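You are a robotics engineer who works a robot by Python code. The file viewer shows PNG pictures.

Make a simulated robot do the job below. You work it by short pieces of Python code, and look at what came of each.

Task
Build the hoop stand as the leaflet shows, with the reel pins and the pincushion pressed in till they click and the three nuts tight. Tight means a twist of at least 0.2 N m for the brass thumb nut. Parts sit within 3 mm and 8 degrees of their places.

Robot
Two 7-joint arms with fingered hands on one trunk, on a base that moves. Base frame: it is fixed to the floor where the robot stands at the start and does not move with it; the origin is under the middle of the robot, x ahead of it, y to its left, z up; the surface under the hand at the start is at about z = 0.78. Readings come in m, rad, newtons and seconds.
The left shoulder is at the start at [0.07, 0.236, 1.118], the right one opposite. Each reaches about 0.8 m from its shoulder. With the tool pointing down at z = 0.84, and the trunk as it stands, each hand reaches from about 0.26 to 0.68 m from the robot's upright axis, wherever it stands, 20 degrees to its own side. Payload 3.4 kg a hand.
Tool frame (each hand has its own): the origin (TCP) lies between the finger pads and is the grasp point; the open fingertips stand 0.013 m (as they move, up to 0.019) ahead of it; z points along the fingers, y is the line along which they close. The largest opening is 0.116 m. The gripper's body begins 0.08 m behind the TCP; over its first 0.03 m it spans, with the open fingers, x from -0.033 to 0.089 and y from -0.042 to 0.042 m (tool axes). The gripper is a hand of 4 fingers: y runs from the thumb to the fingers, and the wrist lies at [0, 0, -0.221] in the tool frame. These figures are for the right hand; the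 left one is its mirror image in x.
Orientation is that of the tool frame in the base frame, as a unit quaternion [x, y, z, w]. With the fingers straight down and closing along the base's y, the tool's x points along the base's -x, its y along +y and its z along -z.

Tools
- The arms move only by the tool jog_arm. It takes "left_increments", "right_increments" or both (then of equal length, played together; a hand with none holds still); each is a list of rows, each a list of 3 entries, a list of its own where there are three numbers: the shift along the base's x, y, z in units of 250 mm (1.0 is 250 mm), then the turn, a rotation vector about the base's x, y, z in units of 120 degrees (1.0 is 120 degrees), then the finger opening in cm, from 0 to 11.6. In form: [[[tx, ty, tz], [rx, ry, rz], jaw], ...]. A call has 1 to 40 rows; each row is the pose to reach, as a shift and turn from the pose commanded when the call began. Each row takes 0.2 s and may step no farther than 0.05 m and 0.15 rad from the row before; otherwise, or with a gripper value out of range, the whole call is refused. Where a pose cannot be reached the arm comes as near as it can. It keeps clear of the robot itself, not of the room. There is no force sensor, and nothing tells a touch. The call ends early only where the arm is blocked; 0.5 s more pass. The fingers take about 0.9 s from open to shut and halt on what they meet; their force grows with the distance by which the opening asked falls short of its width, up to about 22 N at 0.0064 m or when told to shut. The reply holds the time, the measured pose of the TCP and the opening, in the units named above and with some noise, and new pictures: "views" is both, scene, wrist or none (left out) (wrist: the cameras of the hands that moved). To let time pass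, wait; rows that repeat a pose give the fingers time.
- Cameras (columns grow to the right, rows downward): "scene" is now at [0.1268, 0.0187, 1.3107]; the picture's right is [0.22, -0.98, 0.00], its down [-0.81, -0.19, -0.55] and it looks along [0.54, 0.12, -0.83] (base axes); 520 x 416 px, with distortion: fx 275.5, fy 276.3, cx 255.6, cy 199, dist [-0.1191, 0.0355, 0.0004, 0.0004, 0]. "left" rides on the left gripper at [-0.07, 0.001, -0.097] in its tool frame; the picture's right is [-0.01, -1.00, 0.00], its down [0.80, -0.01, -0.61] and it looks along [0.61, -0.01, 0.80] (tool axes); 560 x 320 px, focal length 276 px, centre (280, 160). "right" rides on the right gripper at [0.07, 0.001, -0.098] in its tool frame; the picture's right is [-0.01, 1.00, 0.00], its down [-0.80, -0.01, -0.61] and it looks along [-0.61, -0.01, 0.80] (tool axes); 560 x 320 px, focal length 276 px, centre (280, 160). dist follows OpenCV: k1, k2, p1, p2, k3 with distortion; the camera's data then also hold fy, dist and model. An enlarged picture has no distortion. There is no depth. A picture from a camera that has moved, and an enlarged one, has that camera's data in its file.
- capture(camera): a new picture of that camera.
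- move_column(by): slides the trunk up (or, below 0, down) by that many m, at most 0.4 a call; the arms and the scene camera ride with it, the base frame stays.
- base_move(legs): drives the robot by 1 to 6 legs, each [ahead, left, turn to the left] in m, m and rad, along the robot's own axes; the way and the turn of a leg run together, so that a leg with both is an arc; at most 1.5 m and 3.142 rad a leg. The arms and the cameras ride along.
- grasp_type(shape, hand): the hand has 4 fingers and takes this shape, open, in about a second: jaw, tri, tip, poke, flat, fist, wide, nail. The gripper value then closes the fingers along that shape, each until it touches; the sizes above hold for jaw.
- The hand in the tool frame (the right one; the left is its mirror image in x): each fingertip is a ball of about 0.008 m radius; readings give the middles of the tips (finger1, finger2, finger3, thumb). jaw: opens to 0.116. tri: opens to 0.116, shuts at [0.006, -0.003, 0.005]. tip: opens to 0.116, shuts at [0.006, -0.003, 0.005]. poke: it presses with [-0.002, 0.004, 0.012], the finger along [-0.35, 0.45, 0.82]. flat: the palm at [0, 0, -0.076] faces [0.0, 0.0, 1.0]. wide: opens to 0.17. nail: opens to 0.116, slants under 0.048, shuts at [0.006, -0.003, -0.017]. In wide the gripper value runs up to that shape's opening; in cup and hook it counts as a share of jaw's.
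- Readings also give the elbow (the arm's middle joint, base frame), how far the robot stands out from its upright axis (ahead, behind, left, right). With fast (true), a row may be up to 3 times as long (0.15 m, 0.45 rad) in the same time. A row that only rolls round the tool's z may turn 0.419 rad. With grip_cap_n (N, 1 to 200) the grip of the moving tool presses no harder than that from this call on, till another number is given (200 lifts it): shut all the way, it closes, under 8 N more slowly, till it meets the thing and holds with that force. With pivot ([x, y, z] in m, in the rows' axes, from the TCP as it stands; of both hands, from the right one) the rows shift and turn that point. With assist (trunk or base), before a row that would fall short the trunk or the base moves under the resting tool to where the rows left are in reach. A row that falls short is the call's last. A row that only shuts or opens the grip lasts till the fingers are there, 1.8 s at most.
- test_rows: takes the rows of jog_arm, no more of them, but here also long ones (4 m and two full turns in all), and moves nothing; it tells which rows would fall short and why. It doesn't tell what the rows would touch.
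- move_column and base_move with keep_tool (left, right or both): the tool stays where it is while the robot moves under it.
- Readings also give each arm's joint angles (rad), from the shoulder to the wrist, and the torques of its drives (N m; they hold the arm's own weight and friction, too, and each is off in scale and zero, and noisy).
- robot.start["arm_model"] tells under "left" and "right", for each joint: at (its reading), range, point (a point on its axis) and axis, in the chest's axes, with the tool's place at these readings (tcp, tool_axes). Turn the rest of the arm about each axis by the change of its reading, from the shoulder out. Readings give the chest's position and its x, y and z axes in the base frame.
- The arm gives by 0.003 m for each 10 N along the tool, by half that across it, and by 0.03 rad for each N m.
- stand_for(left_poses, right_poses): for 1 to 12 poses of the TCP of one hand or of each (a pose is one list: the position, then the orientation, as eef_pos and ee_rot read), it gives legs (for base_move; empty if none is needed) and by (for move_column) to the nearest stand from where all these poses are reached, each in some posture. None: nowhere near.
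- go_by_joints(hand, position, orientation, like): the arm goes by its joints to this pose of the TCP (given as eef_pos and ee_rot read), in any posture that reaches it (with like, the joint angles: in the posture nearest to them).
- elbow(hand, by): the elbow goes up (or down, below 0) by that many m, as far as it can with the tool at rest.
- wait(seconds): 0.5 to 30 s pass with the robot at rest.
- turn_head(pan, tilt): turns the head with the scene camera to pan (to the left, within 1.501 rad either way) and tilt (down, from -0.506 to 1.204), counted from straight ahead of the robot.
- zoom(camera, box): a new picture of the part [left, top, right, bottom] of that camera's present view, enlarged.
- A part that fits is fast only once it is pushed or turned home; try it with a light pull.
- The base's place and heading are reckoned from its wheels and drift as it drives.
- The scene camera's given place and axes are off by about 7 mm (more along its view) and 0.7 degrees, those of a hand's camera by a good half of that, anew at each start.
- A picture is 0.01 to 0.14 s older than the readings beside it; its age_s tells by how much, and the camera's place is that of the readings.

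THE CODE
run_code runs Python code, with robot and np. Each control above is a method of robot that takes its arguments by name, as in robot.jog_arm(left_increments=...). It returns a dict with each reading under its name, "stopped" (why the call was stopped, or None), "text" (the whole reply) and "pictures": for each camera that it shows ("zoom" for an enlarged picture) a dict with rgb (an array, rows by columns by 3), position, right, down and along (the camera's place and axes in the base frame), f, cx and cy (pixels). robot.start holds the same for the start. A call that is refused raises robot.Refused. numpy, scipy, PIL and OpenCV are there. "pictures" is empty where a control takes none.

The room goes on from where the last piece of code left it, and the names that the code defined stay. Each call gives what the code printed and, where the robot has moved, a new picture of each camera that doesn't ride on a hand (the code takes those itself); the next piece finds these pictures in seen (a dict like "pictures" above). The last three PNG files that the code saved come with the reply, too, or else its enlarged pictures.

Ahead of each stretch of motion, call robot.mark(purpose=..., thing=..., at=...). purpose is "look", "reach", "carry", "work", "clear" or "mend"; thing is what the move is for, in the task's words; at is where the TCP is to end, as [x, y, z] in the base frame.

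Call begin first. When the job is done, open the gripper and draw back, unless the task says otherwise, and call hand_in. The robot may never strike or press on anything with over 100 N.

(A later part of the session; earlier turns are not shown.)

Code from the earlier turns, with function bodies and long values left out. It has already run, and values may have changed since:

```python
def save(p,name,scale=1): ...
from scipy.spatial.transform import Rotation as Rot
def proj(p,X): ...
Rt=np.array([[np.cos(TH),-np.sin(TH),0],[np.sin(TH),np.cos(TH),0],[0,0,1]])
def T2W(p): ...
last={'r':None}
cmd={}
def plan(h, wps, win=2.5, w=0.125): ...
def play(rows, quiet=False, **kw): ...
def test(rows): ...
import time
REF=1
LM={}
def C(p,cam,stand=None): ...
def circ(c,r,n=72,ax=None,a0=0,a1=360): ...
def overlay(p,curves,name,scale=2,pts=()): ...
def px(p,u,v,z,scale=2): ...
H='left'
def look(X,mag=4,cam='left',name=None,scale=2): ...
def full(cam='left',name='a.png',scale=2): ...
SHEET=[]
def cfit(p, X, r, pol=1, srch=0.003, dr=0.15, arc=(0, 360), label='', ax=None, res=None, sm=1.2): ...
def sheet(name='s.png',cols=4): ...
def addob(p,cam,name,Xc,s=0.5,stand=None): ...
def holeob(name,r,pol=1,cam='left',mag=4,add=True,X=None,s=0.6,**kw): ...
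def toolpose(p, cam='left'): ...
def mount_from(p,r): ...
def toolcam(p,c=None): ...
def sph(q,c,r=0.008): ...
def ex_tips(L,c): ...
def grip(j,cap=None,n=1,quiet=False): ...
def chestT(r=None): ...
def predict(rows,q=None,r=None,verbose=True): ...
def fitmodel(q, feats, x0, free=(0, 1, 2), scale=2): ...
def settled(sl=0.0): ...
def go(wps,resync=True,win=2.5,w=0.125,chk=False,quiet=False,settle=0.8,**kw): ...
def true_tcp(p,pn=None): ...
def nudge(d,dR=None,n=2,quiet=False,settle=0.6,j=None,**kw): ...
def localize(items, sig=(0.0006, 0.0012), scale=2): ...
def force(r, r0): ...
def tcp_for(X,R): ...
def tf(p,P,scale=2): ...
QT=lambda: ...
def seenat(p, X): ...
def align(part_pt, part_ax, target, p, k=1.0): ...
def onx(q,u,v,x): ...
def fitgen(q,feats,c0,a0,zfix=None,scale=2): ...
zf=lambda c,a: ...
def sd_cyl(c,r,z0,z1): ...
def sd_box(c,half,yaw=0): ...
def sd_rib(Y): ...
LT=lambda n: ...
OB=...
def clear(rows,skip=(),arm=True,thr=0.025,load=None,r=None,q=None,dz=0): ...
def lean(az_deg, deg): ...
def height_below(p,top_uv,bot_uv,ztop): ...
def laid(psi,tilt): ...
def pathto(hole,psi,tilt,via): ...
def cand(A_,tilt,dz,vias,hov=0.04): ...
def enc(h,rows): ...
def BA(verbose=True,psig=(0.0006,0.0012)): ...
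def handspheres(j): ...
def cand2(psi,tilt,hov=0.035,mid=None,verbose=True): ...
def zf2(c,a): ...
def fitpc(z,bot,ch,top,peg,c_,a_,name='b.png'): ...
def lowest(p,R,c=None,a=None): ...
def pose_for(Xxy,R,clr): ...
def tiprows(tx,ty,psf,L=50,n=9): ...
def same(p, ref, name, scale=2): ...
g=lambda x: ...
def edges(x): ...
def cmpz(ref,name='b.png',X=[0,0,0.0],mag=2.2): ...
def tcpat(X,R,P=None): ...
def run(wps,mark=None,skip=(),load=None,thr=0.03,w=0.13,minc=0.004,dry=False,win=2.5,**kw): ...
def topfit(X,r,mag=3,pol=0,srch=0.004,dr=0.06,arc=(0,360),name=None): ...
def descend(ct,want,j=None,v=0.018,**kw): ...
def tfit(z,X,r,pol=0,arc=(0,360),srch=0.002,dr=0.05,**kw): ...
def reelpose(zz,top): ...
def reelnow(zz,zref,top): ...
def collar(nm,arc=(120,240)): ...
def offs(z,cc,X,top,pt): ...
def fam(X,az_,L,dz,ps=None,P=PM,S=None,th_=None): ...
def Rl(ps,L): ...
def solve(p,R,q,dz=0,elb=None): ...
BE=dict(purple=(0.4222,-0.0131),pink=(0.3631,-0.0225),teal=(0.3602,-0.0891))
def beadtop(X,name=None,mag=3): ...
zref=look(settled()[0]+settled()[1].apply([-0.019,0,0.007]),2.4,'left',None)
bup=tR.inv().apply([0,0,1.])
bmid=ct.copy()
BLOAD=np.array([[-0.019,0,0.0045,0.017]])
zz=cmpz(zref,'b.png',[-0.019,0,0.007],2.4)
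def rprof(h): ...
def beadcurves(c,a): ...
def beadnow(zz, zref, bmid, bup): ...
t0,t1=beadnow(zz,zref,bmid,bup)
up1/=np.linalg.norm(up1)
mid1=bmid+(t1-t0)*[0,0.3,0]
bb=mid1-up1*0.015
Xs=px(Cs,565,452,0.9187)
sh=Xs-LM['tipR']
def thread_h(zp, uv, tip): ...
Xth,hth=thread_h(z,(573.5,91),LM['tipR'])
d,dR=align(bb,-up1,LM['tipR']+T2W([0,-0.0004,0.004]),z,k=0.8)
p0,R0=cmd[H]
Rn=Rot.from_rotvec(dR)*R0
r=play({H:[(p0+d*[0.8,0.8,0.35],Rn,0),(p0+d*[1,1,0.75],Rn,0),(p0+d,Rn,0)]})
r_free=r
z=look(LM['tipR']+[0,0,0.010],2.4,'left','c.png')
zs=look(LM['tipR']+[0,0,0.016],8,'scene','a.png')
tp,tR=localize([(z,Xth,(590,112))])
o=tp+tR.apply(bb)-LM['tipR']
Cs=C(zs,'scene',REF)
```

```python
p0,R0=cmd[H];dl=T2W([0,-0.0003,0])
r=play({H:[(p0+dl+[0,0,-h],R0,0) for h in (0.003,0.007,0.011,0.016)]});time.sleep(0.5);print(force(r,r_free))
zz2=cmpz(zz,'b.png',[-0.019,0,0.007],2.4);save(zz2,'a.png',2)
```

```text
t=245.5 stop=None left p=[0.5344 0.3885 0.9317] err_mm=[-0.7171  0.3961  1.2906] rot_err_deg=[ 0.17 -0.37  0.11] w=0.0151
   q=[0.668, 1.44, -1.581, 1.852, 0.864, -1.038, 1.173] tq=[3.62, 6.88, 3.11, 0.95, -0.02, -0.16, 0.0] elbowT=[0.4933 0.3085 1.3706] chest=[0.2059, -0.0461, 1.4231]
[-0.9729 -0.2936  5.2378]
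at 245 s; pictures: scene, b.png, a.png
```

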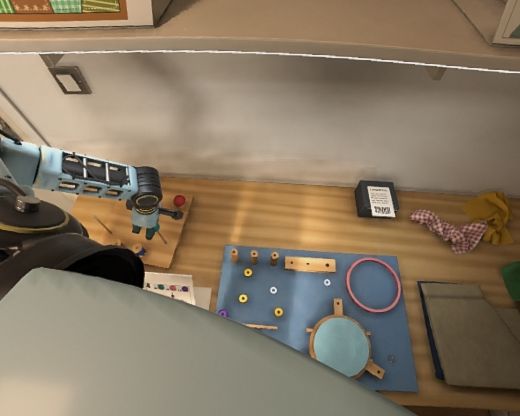

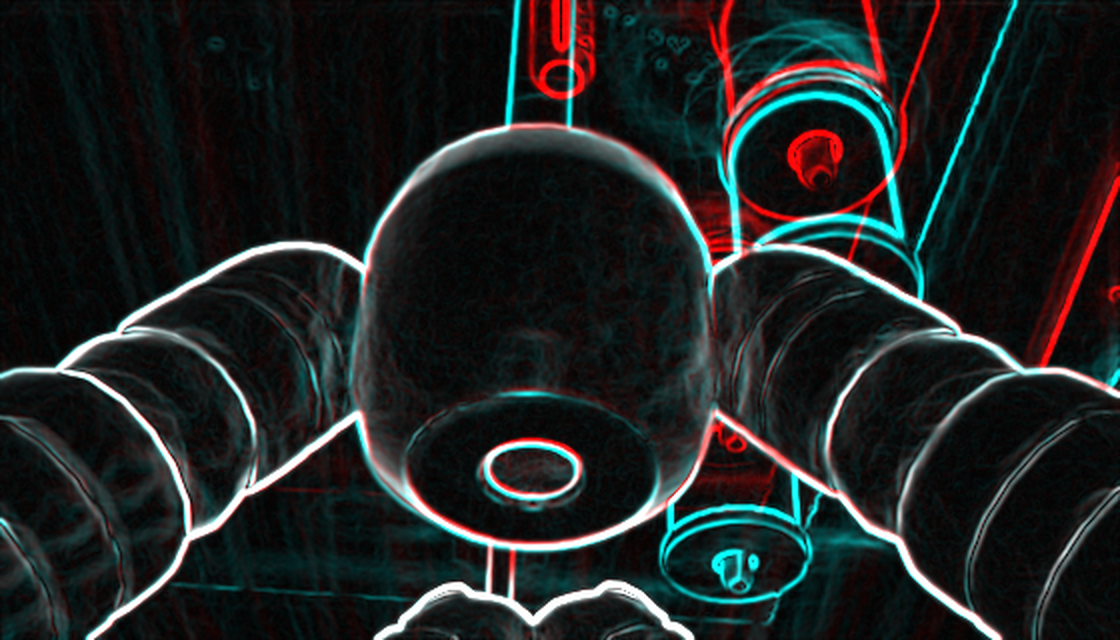

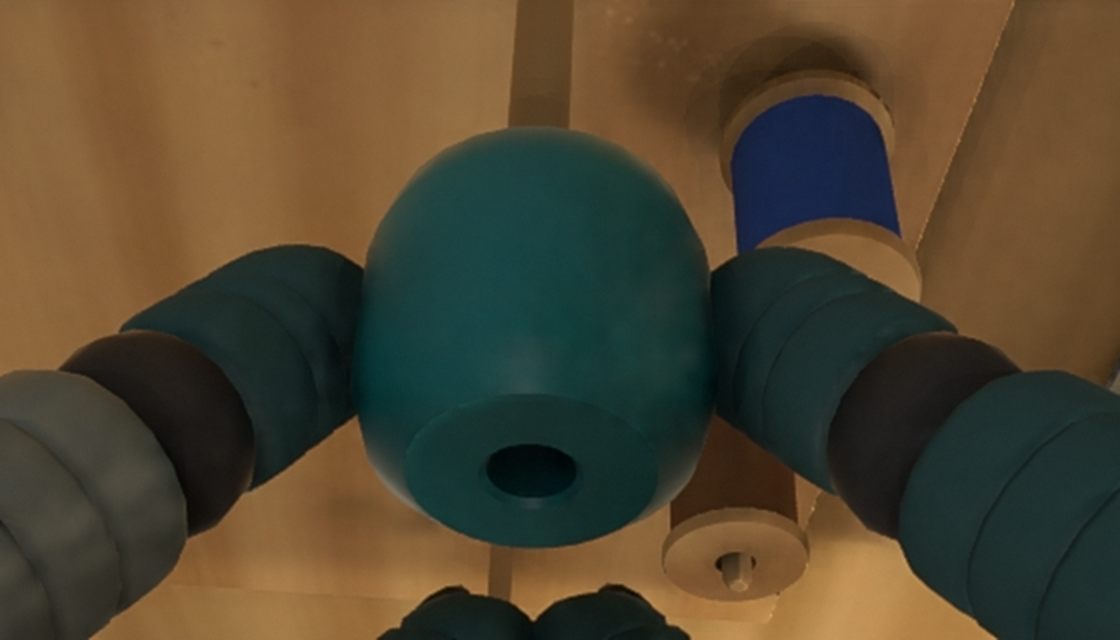

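```python
p0,R0=cmd[H]
r=play({H:[(p0+[0,0,-h],R0,0) for h in (0.008,0.022,0.040,0.058,0.072,0.080)]});time.sleep(0.3);print(force(r,r_free))
robot.mark(purpose='clear',thing='teal bead',at=[float(x) for x in cmd[H][0]+[0,0,0.1]])
r=grip(4.0);time.sleep(0.6)
pf=full('left','a.png')
zs=look(LM['footR']+[0,0,0.02],6,'scene','c.png')
```

```text
t=247.2 stop=None left p=[0.5346 0.3895 0.852 ] err_mm=[-0.5171  1.3961  1.5906] rot_err_deg=[ 0.17 -0.35 -0.05] w=0.0003
   q=[0.63, 1.208, -1.682, 1.543, 0.827, -0.885, 1.216] tq=[4.59, 7.73, 2.68, 0.99, -0.14, -0.14, 0.01] elbowT=[0.5127 0.2762 1.3191] chest=[0.2052, -0.0458, 1.4237]
[-0.2378 -0.5535  1.4487]
t=248.1 stop=None left p=[0.5342 0.3895 0.8521] err_mm=[-0.9171  1.3961  1.6906] rot_err_deg=[ 0.01 -0.37 -0.05] w=0.0392
   q=[0.63, 1.208, -1.682, 1.545, 0.826, -0.885, 1.216] tq=[5.16, 7.36, 2.93, 0.41, -0.06, -0.2, -0.01] elbowT=[0.5127 0.2762 1.3191] chest=[0.2048, -0.0458, 1.4237]
   tips [[-0.0187, 0.0278, 0.0051], [0.0192, 0.0273, 0.0044], [0.0187, -0.0283, 0.0049], [-0.0195, -0.0282, 0.0052]]
at 248 s; pictures: scene, a.png, c.png
```

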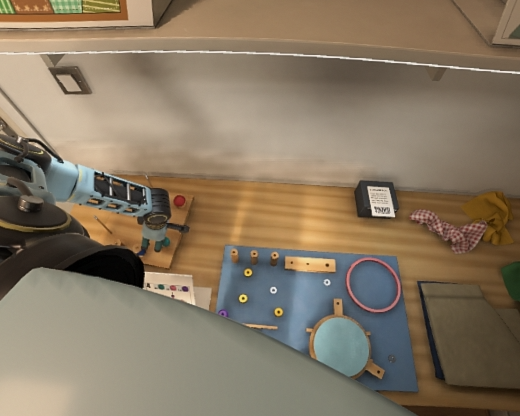

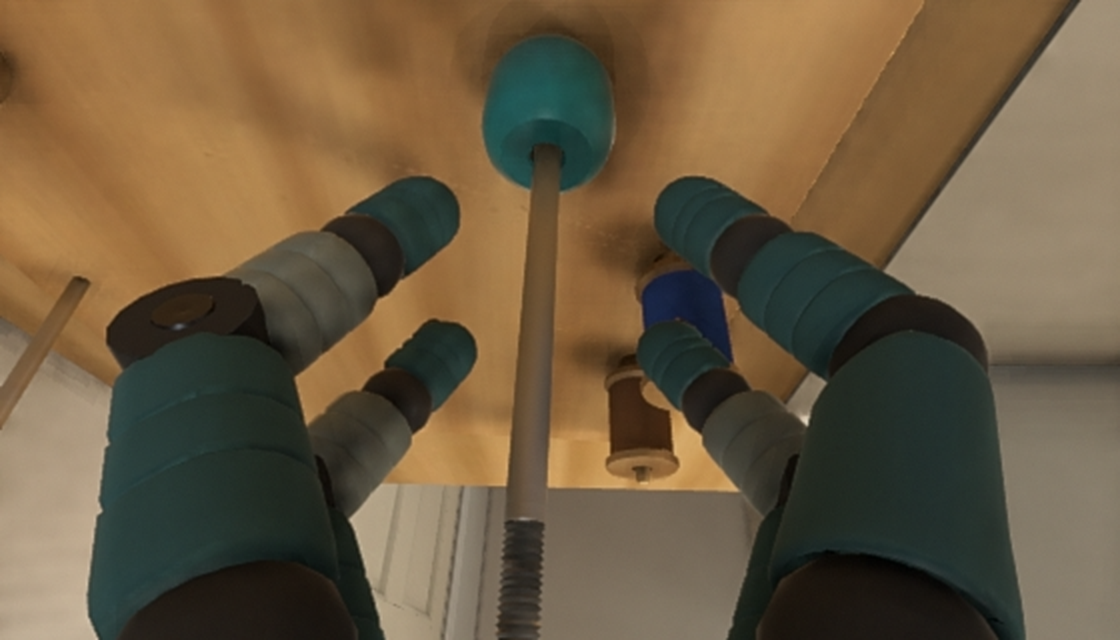

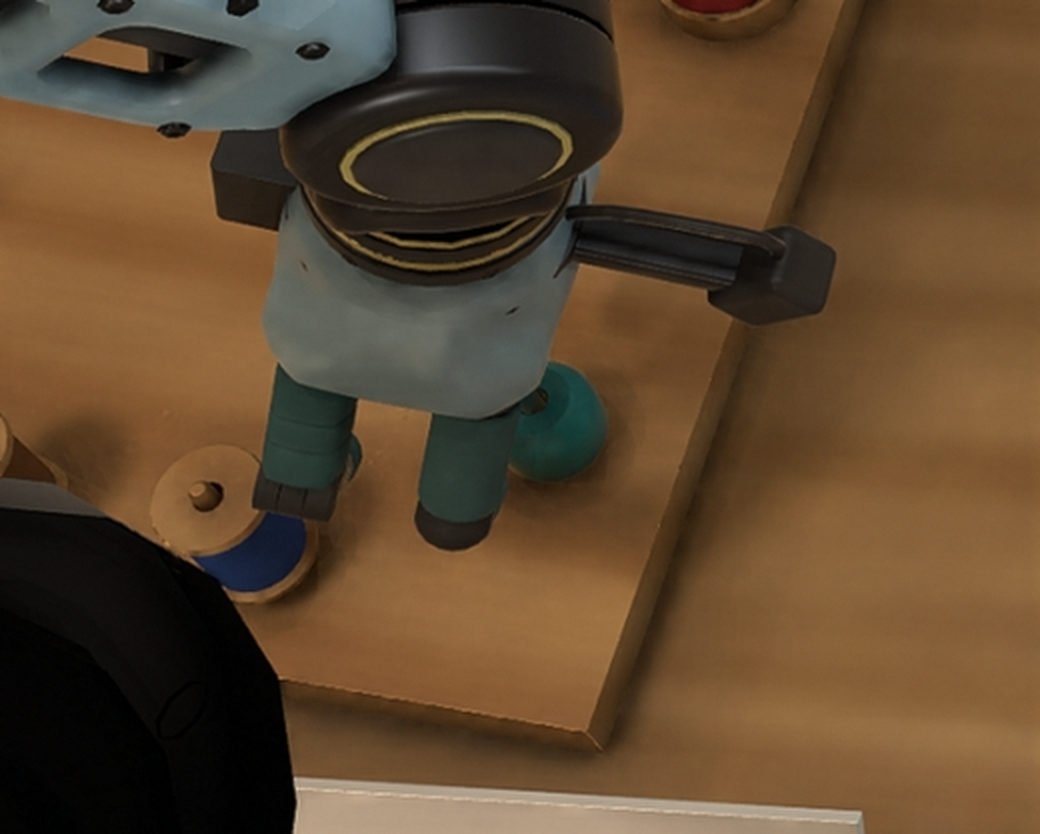

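```python
fR=LT('footR');OB['beadR']=sd_cyl(fR[:2],0.015,0.7987,0.8287)
p0,R0=cmd[H]
Rg=Rl(88,20);gp=tcpat(T2W([*BE['pink'],0.8015]),Rg)
wp=[dict(p=p0+T2W([0,-0.05,0.05]),v=0.03),dict(p=T2W([0.60,0.04,0.93]),v=0.045),dict(p=T2W([0.52,-0.085,0.92]),R=Rg,v=0.045),dict(p=gp-Rg.apply([0,0,0.085])+T2W([0.02,-0.025,0]),v=0.04,j=4.2),dict(p=gp-Rg.apply([0,0,0.05]),v=0.02)]
rows,qe=run(wp,dry=True,thr=0.05);clear([(gp-Rg.apply([0,0,0.02]),Rg,3.8),(gp,Rg,3.8)],q=qe,skip=('pink','table'))
```

```text
18 rows; beadR 11mm(f-11,0), rodR 13mm(f11,2), reelR 19mm(f1-1,0), pink 28mm(f-11,17), pinR 28mm(f1-1,0), leaf 33mm(f1-1,17), purple 34mm(f-11,17), plate 37mm(f-1-1,0), stick 47mm(f-11,17), collarR 48mm(f1-1,0)
   ik err 0.0 joint margin 0.4 end q [ 0.49  0.54 -1.84  1.82  0.53 -1.51  2.04] elbow [0.4917 0.1404 1.201 ]
every row is in reach
2 rows; stick 4mm(f-11,1), mat 7mm(f-1-1,1), purple 7mm(f-11,1), leaf 9mm(f1-1,1)
   ik err 0.0 joint margin 0.58 end q [ 0.44  0.51 -1.86  1.64  0.5  -1.37  2.01] elbow [0.4797 0.1385 1.1929]
at 248 s; pictures: scene
```

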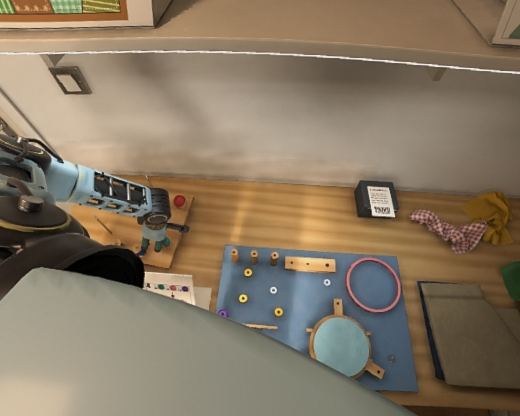

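```python
rows,qe=run(wp,thr=0.035,mark=('reach','pink bead',gp))
c,ct,z=beadtop(T2W([*BE['pink'],0.8165]),'c.png');sheet('s.png');pf=full('left','a.png')
print(settled()[0]-cmd[H][0])
```

```text
18 rows; beadR 11mm(f-11,0), rodR 13mm(f11,2), reelR 19mm(f1-1,0), pink 28mm(f-11,17), pinR 28mm(f1-1,0), leaf 33mm(f1-1,17), purple 34mm(f-11,17)
   ik err 0.0 joint margin 0.4 end q [ 0.49  0.54 -1.84  1.82  0.53 -1.51  2.04] elbow [0.4917 0.1404 1.201 ]
t=252.7 stop=None left p=[0.3538 0.0827 0.8602] err_mm=[-0.1913  0.8158  1.2278] rot_err_deg=[ 0.08 -0.33  0.24] w=0.0411
   q=[0.485, 0.546, -1.838, 1.843, 0.518, -1.529, 2.054] tq=[4.16, 0.19, 1.98, 3.83, 0.19, -0.14, -0.04] elbowT=[0.4955 0.144  1.1996] chest=[0.2064, -0.0486, 1.4216]
top [ 0.3624 -0.0206  0.8165] 10.16 bore [ 0.3626 -0.021   0.816 ] 3.48 middle in tool [-17.81   0.36  56.7 ]
[-0.0012  0.0005  0.0019]
at 253 s; pictures: scene, c.png, s.png, a.png
```

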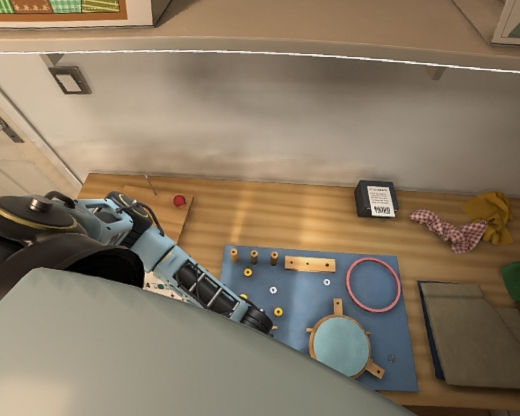

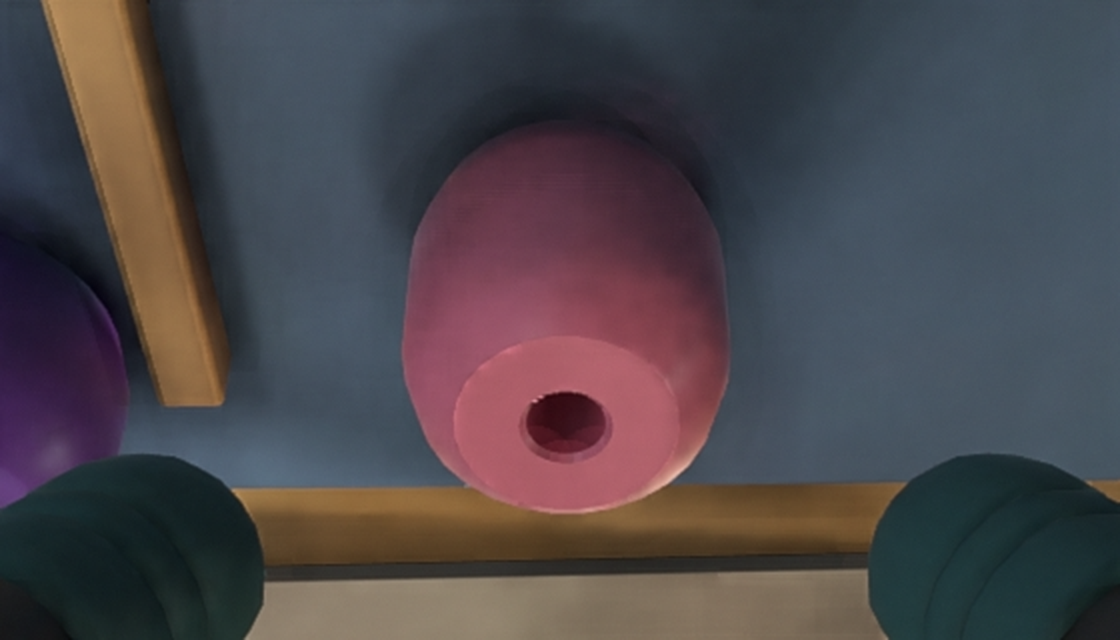

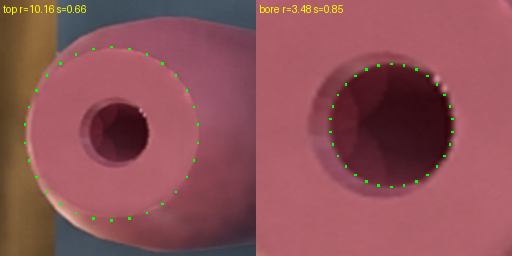

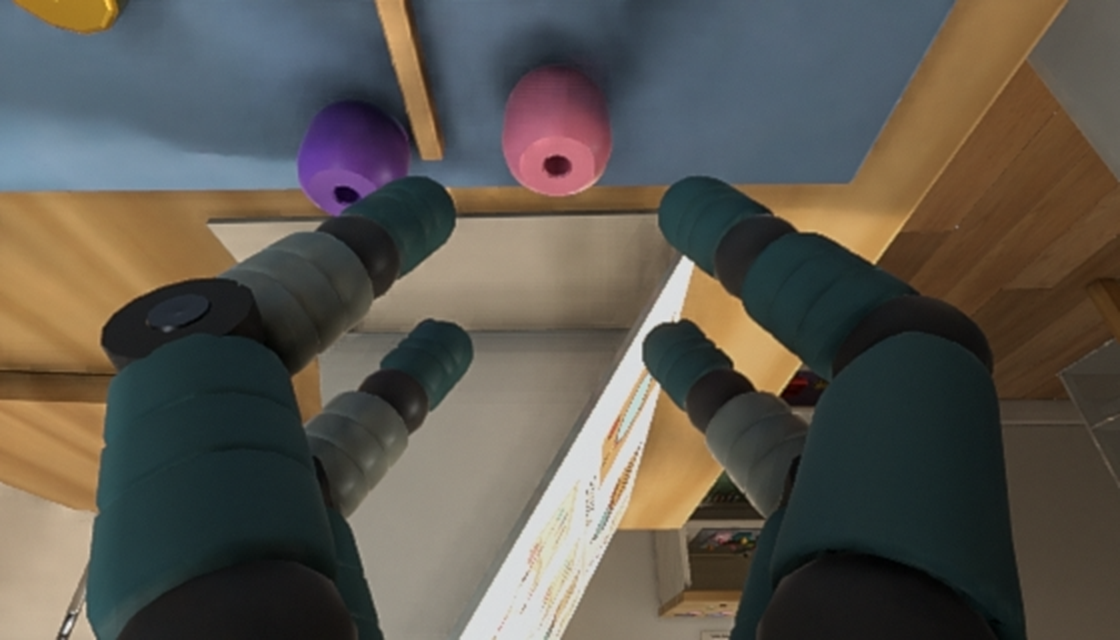

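```python
ct[0]-=0.0004
r=descend(ct,[-0.0182,0.0005,0.0045],j=3.7)
c,ct,z=beadtop(c,'c.png',2.4);sheet('s.png')
if abs(ct[0]+0.0189)<0.0013 and abs(ct[1]-0.0005)<0.002:
    r=grip(0,cap=3.5);c,ct,z=beadtop(c,'b.png',2.4);SHEET.clear()
```

```text
t=254.3 stop=None left p=[0.35   0.1002 0.8124] err_mm=[0.701  1.1009 2.4843] rot_err_deg=[ 0.08 -0.33  0.24] w=0.0381
   q=[0.449, 0.518, -1.876, 1.66, 0.489, -1.375, 2.032] tq=[3.19, 0.14, 1.61, 3.59, 0.04, -0.14, -0.02] elbowT=[0.483  0.139  1.1893] chest=[0.2063, -0.0485, 1.4216]
top [ 0.3638 -0.0227  0.8165] 9.75 bore [ 0.3638 -0.0228  0.816 ] 3.38 middle in tool [-19.7    0.63   3.76]
t=255.5 stop=None left p=[0.35   0.1002 0.8124] err_mm=[0.701  1.1009 2.4843] rot_err_deg=[ 0.03 -0.41  0.16] w=0.0227
   q=[0.449, 0.518, -1.876, 1.662, 0.489, -1.375, 2.032] tq=[3.44, 0.29, 1.58, 3.7, 0.11, -0.22, -0.01] elbowT=[0.4848 0.1406 1.1929] chest=[0.2063, -0.0486, 1.4216]
   tips [[-0.0192, 0.0236, 0.0047], [0.0191, 0.0121, 0.0048], [0.019, -0.0148, 0.0045], [-0.0191, -0.022, 0.0053]]
top [ 0.3642 -0.0228  0.8165] 9.71 bore [ 0.3642 -0.0229  0.816 ] 3.36 middle in tool [-19.74   1.01   3.71]
at 255 s; pictures: scene, c.png, s.png, b.png
```

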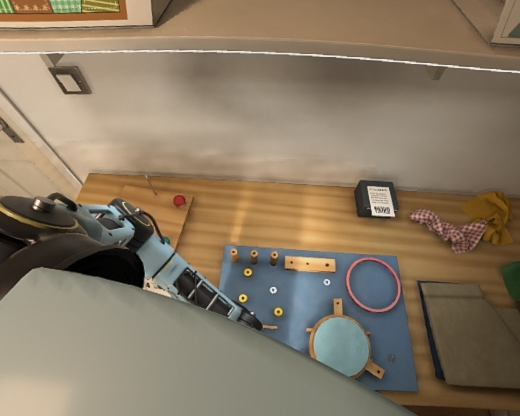

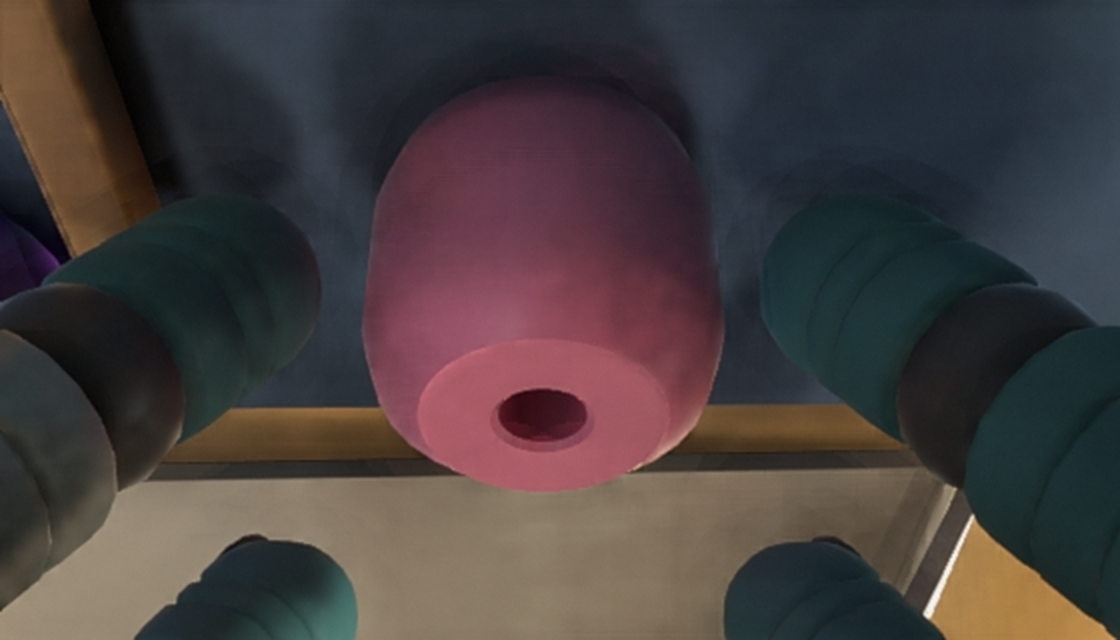

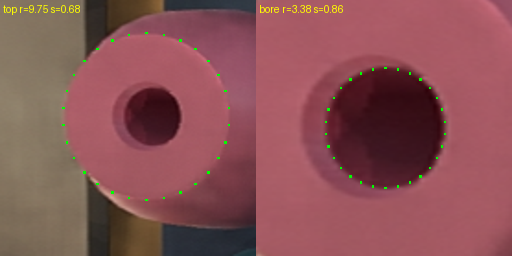

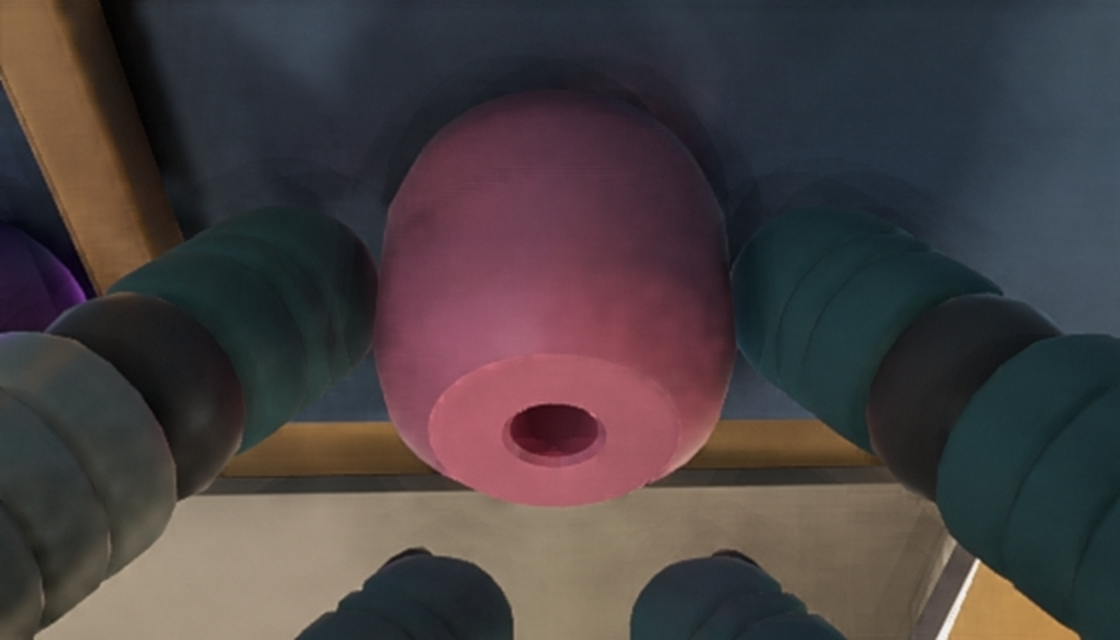

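```python
r=grip(0)
def beadref(c):
    z=look(c-[0,0,0.012],2.4,'left',None);Cz=C(z,'left',REF)
    c,rr,sc=cfit(Cz,c,0.0098,0,srch=0.003,dr=0.04);SHEET.clear()
    c=Cz['position']+(c-Cz['position'])*(1+0.8*(0.00995/rr-1));tp,tR=true_tcp(z)
    bup=tR.inv().apply([0,0,1.]);bmid=tR.inv().apply(c-[0,0,0.015]-tp);print('r',rr,'middle',bmid*1000)
    zref=look(tp+tR.apply([-0.019,0,0.007]),2.4,'left',None);return zref,bmid,bup
zref,bmid,bup=beadref(c)
overlay(toolcam(zref),beadcurves(bmid,bup),'b.png')
del OB['pink']
p0,R0=cmd[H];q0=np.array(last['r']['left_joint angles'])
for ps in (88,60,45):
    Rh=Rl(ps,20)
    hov=tcpat(LM['tipL']+[0,0,0.015+0.016],Rh,bmid)
    wp=[dict(p=p0+T2W([0.005,-0.01,0.015])-R0.apply([0,0,0.045]),v=0.022),dict(p=T2W([0.44,-0.075,0.905]),v=0.04),dict(p=T2W([0.54,-0.05,0.955]),v=0.04),dict(p=T2W([0.64,0.15,0.985]),v=0.04),dict(p=hov+[0,0,0.022],R=Rh,v=0.04),dict(p=hov,v=0.012)]
    rows=plan(H,wp,w=0.13);qe=clear(rows,load=BLOAD,thr=0.04,skip=('table','mat'))
    low=tcpat(LM['tipL']+[0,0,-0.078],Rh,bmid);clear([(low,Rh,3.8)],q=qe,thr=0.04)
```

```text
t=256.3 stop=None left p=[0.35   0.1001 0.8124] err_mm=[0.701  1.0009 2.4843] rot_err_deg=[ 0.08 -0.33  0.24] w=0.0171
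   q=[0.449, 0.518, -1.876, 1.66, 0.489, -1.375, 2.032] tq=[3.4, 0.62, 1.66, 3.8, 0.11, -0.22, -0.01] elbowT=[0.4848 0.1406 1.1929] chest=[0.2063, -0.0486, 1.4216]
   tips [[-0.0192, 0.0236, 0.0047], [0.0195, 0.0061, 0.005], [0.0195, -0.0089, 0.0051], [-0.0191, -0.022, 0.0053]]
r 0.009683399287591349 middle [-18.5316   1.0258   5.604 ]
25 rows; rodL 14mm(load,24), leaf 15mm(f1-1,0), purple 16mm(f-11,0), stick 20mm(load,0), foot 32mm(f1-1,0), rodR 39mm(load,16)
   ik err 0.0 joint margin 0.39 end q [ 0.74  1.64 -1.73  1.44  1.3  -0.71  0.48] elbow [0.4617 0.3261 1.4128]
1 rows; rodL 11mm(body,0), reelL 31mm(f-1-1,0), plate 35mm(f-1-1,0), pinL 37mm(f-1-1,0)
   ik err 0.0 joint margin 0.71 end q [ 0.61  1.23 -1.85  0.96  1.53 -0.48  0.4 ] elbow [0.5021 0.2793 1.3231]
25 rows; rodL 14mm(load,24), leaf 15mm(f1-1,0), purple 16mm(f-11,0), stick 20mm(load,0), foot 32mm(f1-1,0), rodR 39mm(load,16)
   ik err 0.0 joint margin 0.39 end q [ 0.71  1.7  -1.76  1.51  1.16 -0.49  0.16] elbow [0.451  0.3311 1.4246]
1 rows; rodL 11mm(body,0), plate 35mm(f-1-1,0)
   ik err 0.0 joint margin 0.62 end q [ 0.62  1.29 -1.94  1.05  1.28 -0.26  0.23] elbow [0.4966 0.2886 1.3342]
25 rows; rodL 14mm(load,24), leaf 15mm(f1-1,0), purple 16mm(f-11,0), stick 20mm(load,0), foot 32mm(f1-1,0), rodR 38mm(load,16)
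   ik err 0.0 joint margin 0.39 end q [ 0.67  1.72 -1.77  1.52  1.14 -0.36 -0.06] elbow [0.4475 0.3325 1.4295]
1 rows; rodL 11mm(body,0), plate 35mm(f-11,0)
   ik err 0.0 joint margin 0.56 end q [ 0.63  1.3  -2.01  1.06  1.16 -0.13  0.13] elbow [0.495  0.2909 1.3369]
at 256 s; pictures: scene, b.png
```

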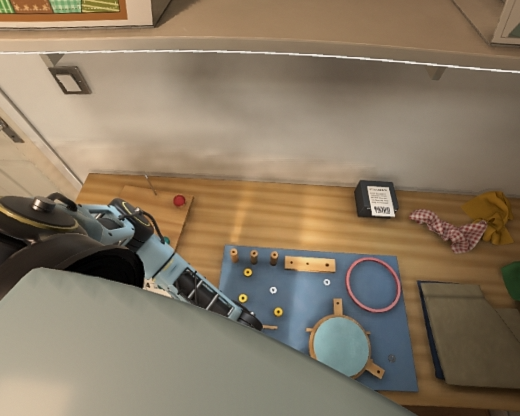

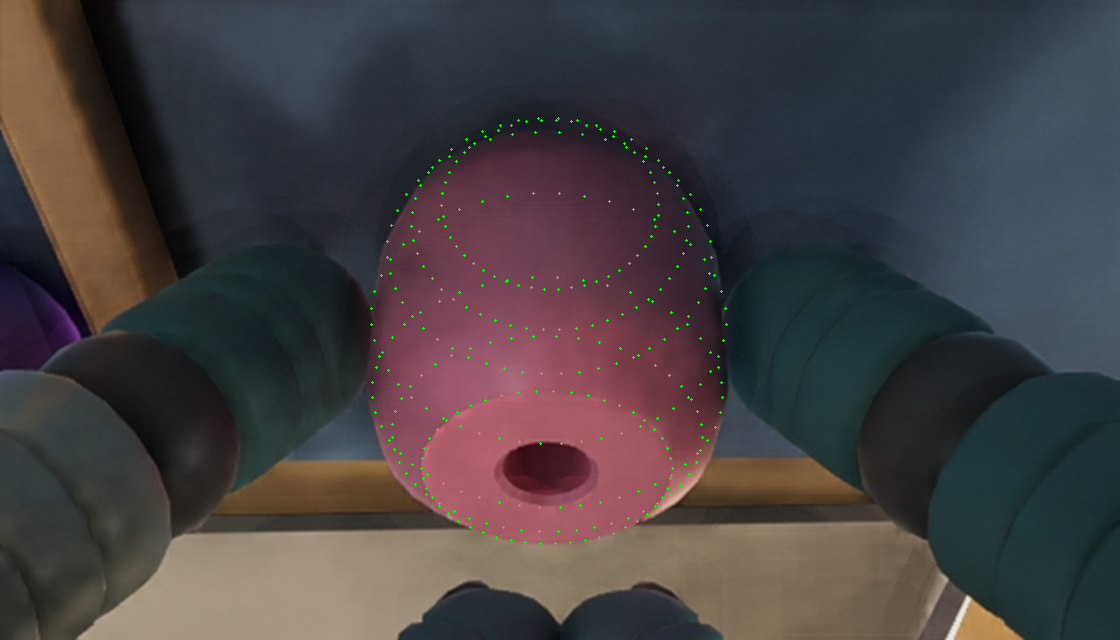

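```python
Rh=Rl(85,20)
hov=tcpat(LM['tipL']+[0,0,0.015+0.016],Rh,bmid);low=tcpat(LM['tipL']+[0,0,-0.078],Rh,bmid)
wp=[dict(p=p0+T2W([0.005,-0.01,0.015])-R0.apply([0,0,0.045]),v=0.015),dict(p=T2W([0.44,-0.075,0.905]),v=0.04),dict(p=T2W([0.54,-0.05,0.955]),v=0.04),dict(p=T2W([0.64,0.15,0.985]),v=0.04),dict(p=hov+[0,0,0.022],R=Rh,v=0.04),dict(p=hov,v=0.012)]
rows=plan(H,wp,w=0.13);print(test({H:rows}).split('\n')[0])
robot.mark(purpose='carry',thing='pink bead',at=[float(x) for x in low])
r=play({H:rows[:2]},grip_cap_n=4.5);print(r['left_fingertips'])
zz=cmpz(zref,'b.png',[-0.019,0,0.007],2.4)
```

```text
every row is in reach
t=257.2 stop=None left p=[0.3525 0.0958 0.8223] err_mm=[0.9615 1.1396 1.3328] rot_err_deg=[ 0.08 -0.33  0.24] w=0.0162
   q=[0.457, 0.525, -1.868, 1.7, 0.494, -1.407, 2.033] tq=[3.94, 0.1, 1.76, 3.66, 0.18, -0.29, -0.02] elbowT=[0.487  0.1429 1.192 ] chest=[0.2064, -0.0486, 1.4216]
[[-0.019, 0.0208, 0.0042], [0.019, 0.0049, 0.0051], [0.0193, -0.0074, 0.0052], [-0.0196, -0.0209, 0.0046]]
at 257 s; pictures: scene, b.png
```

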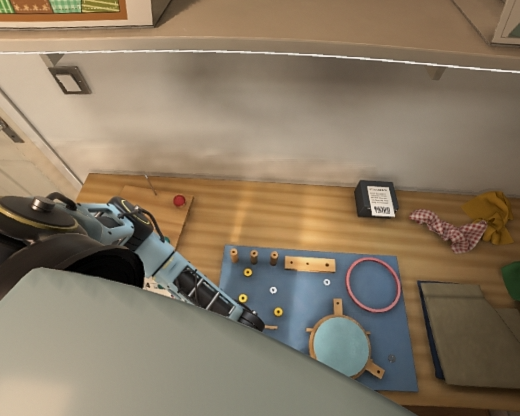

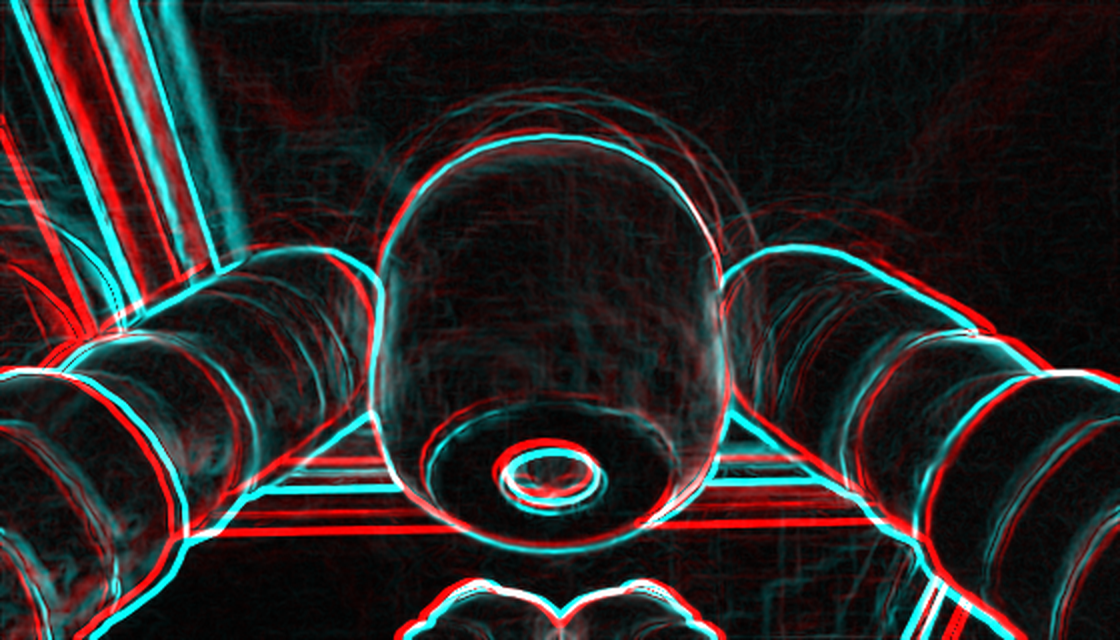

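```python
zl=zz
r=play({H:rows[2:]},grip_cap_n=3.5);time.sleep(0.6);print(r['left_fingertips'])
zz=cmpz(zref,'b.png',[-0.019,0,0.007],2.4)
z=look(LM['tipL']+[0,0,0.016],2.4,'left','c.png');print(seenat(z,LM['tipL']))
zs=look(LM['tipL']+[0,0,0.016],8,'scene','a.png');print((proj(C(zs,'scene',REF),LM['tipL'])+.5)*2-.5)
```

```text
t=263.1 stop=None left p=[0.4997 0.5855 0.9649] err_mm=[-0.8269  0.772   3.5958] rot_err_deg=[-0.07 -0.27  0.44] w=0.0159
   q=[0.721, 1.665, -1.709, 1.477, 1.272, -0.691, 0.476] tq=[2.24, 9.4, 3.05, -1.55, -0.23, -0.08, 0.01] elbowT=[0.457  0.3343 1.4147] chest=[0.2062, -0.0461, 1.4217]
[[-0.0193, 0.0214, 0.0045], [0.019, 0.0049, 0.0051], [0.0193, -0.0074, 0.0052], [-0.0193, -0.0204, 0.0037]]
[562.9953 210.2367]
[571.6171 449.2214]
at 263 s; pictures: scene, b.png, c.png, a.png
```

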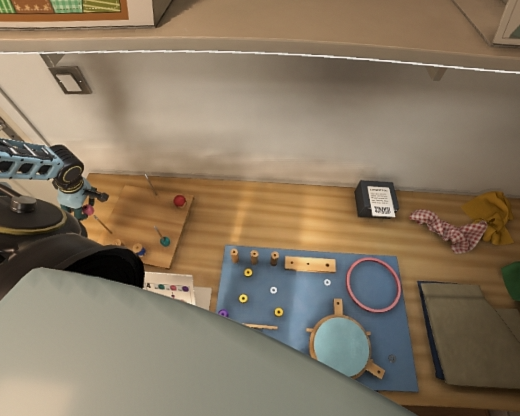

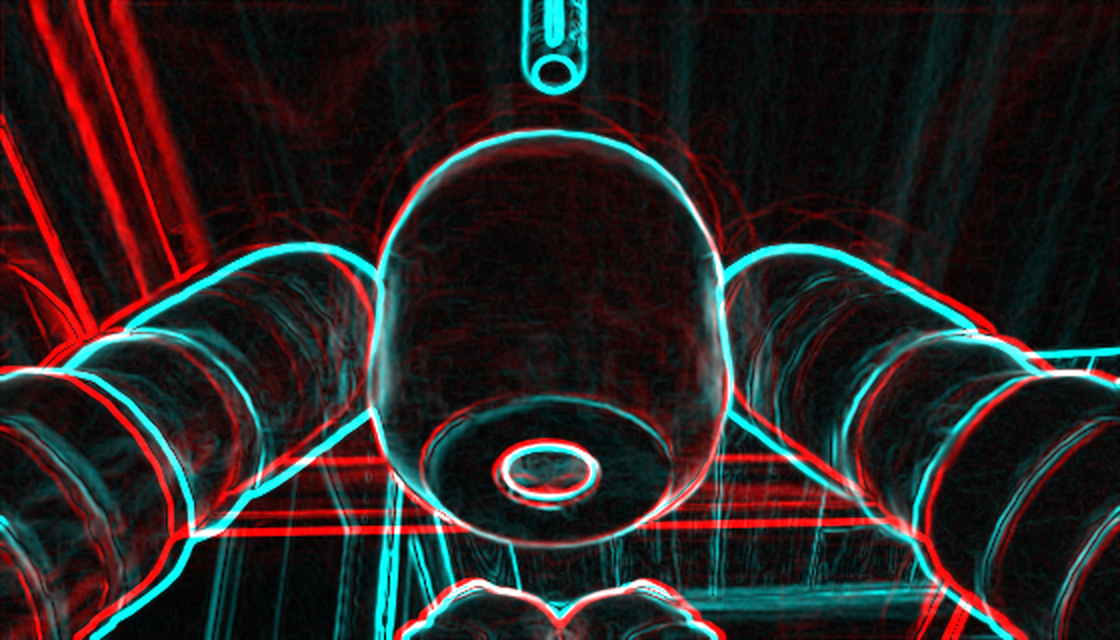

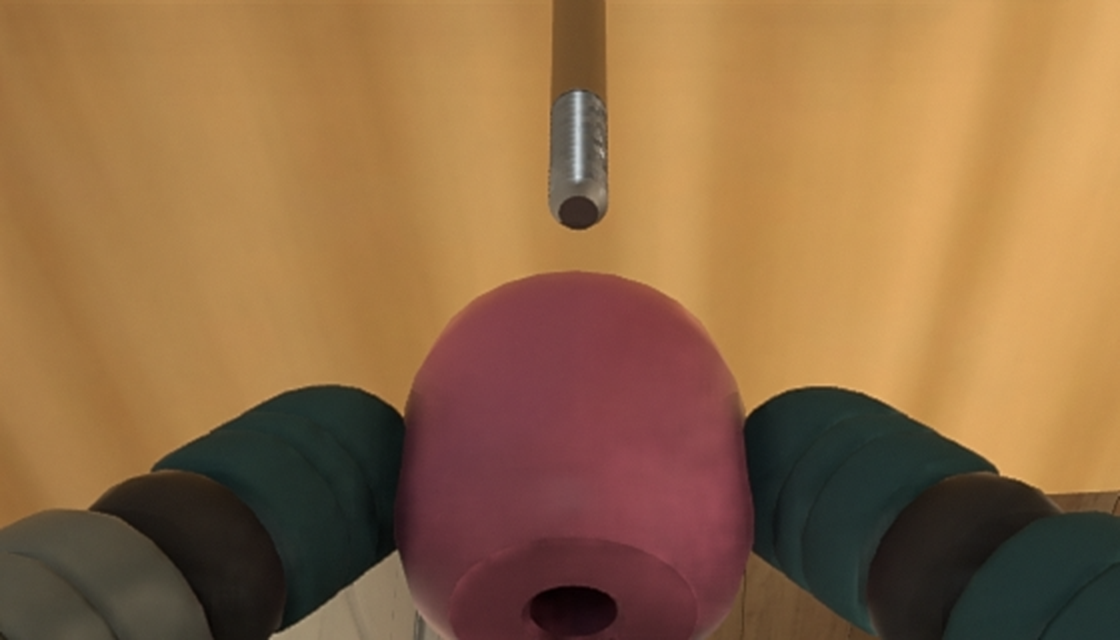

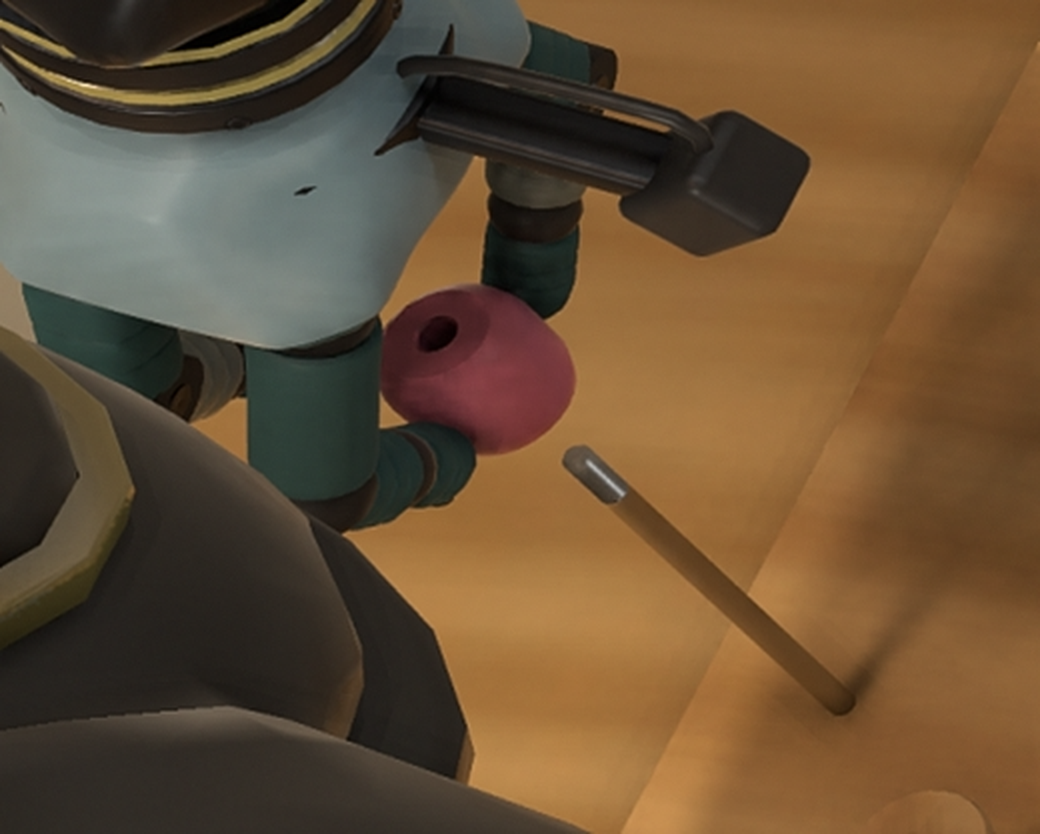

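```python
def beadpose(zz,zref,bmid,bup):
    t0,t1=beadnow(zz,zref,bmid,bup);SHEET.clear();dt=t1-t0;print('top shift',dt*1000)
    up1=bup*0.015+dt*0.5;up1/=np.linalg.norm(up1);mid1=bmid+dt*0.5
    return mid1,up1,mid1-up1*0.0147
mid1,up1,bb=beadpose(zz,zref,bmid,bup)
tp,tR=localize([(z,LM['tipL'],(578.5,212))])
o=tp+tR.apply(bb)-LM['tipL'];print('offset T',(o@Rt*1000).round(2),tR.apply(up1)@Rt)
Cs=C(zs,'scene',REF);sh=px(Cs,573,457,0.9187)-LM['tipL'];print(sh@Rt*1000,(proj(Cs,tp+tR.apply(mid1+up1*0.015)+sh)+.5)*2-.5)
Xth,hth=thread_h(z,(579,89),LM['tipL']);print(hth)
```

```text
top shift [ 0.4741 -0.1828  0.1705]
pose error mm/mrad [ 1.28  0.17 -0.07  0.05 -0.58 -0.42] res [-0.7 -0.1]
offset T [ 0.22  0.74 18.96] [-0.001   0.0181  0.9998]
[-1.7446 -0.9971  0.    ] [436.9602 335.1967]
0.015739821594361374
at 263 s; pictures: none, as the robot has not moved
```

```python
def lineup(bb,up1,tip,z,h=0.004,k=0.7):
    d,dR=align(bb,-up1,tip+[0,0,h],z,k=k);p0,R0=cmd[H];Rn=Rot.from_rotvec(dR)*R0
    r=play({H:[(p0+d*[0.8,0.8,0.35],Rn,0),(p0+d*[1,1,0.75],Rn,0),(p0+d,Rn,0)]});time.sleep(0.6);return r
r_free=lineup(bb,up1,LM['tipL'],z)
z=look(LM['tipL']+[0,0,0.010],2.4,'left','c.png');print(seenat(z,Xth),seenat(z,LM['tipL']))
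zs=look(LM['tipL']+[0,0,0.016],8,'scene','a.png')
```

```text
t=264.3 stop=None left p=[0.5022 0.583  0.949 ] err_mm=[ 1.5502 -0.6378  2.4653] rot_err_deg=[-0.21 -0.21  0.4 ] w=0.0159
   q=[0.703, 1.616, -1.719, 1.442, 1.244, -0.675, 0.517] tq=[2.36, 9.52, 3.15, -1.67, -0.19, -0.14, 0.02] elbowT=[0.4656 0.3266 1.4077] chest=[0.2063, -0.0461, 1.4217]
[561.9682 107.3191] [560.6725 243.104 ]
at 264 s; pictures: scene, c.png, a.png
```

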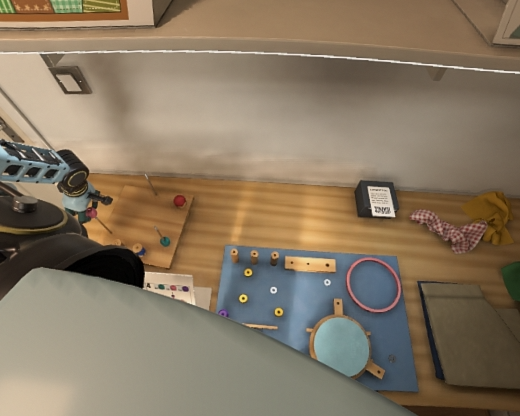

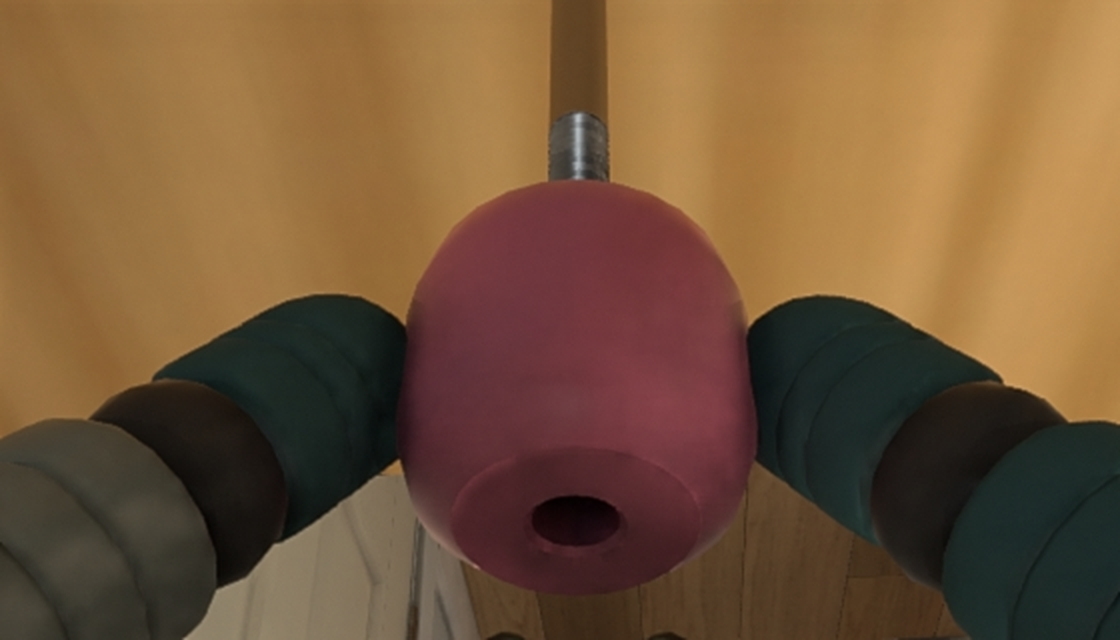

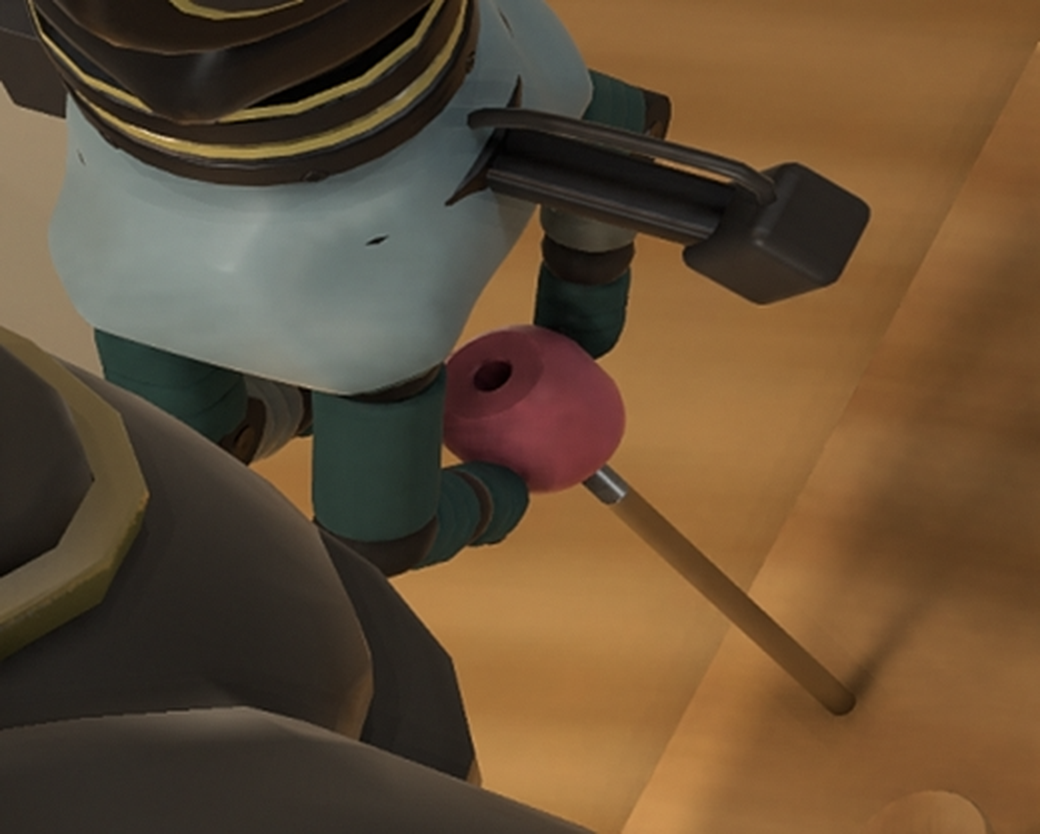

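```python
def both(z,Xth,uv,tip,bb,top_t,zs,uvs,sh):
    # offset of the bore from the rod: sideways part from each camera, depth part from the hand camera with less weight
    tp,tR=localize([(z,Xth,uv)]);o=tp+tR.apply(bb)-tip
    Cs=C(zs,'scene',REF);topW=tp+tR.apply(top_t)
    es=px(Cs,*uvs,topW[2])-sh-topW
    v=(tip-Cs['position'])*[1,1,0];v/=np.linalg.norm(v);ns=np.cross(v,[0,0,1])
    u=(tip-C(z,'left',REF)['position'])*[1,1,0];u/=np.linalg.norm(u);nu=np.cross(u,[0,0,1])
    A=np.array([nu[:2]/0.3,u[:2]/1.0,ns[:2]/0.4]);e=np.linalg.lstsq(A,np.array([0,0,es@ns/0.4]),rcond=None)[0]
    print('hand offset T',(o@Rt*1000).round(2),'scene sideways residual',round(es@ns*1000,2),'fused T',((o+np.r_[e,0])@Rt*1000).round(2));return o+np.r_[e,0]
o=both(z,Xth,(579,111),LM['tipL'],bb,mid1+up1*0.015,zs,(492,375),sh)
```

```text
pose error mm/mrad [ 1.42  0.08 -0.16 -0.02 -0.65 -0.47] res [-0.8 -0.1]
hand offset T [-0.16 -1.94  4.  ] scene sideways residual -0.0 fused T [-0.16 -1.93  4.  ]
at 264 s; pictures: none, as the robot has not moved
```

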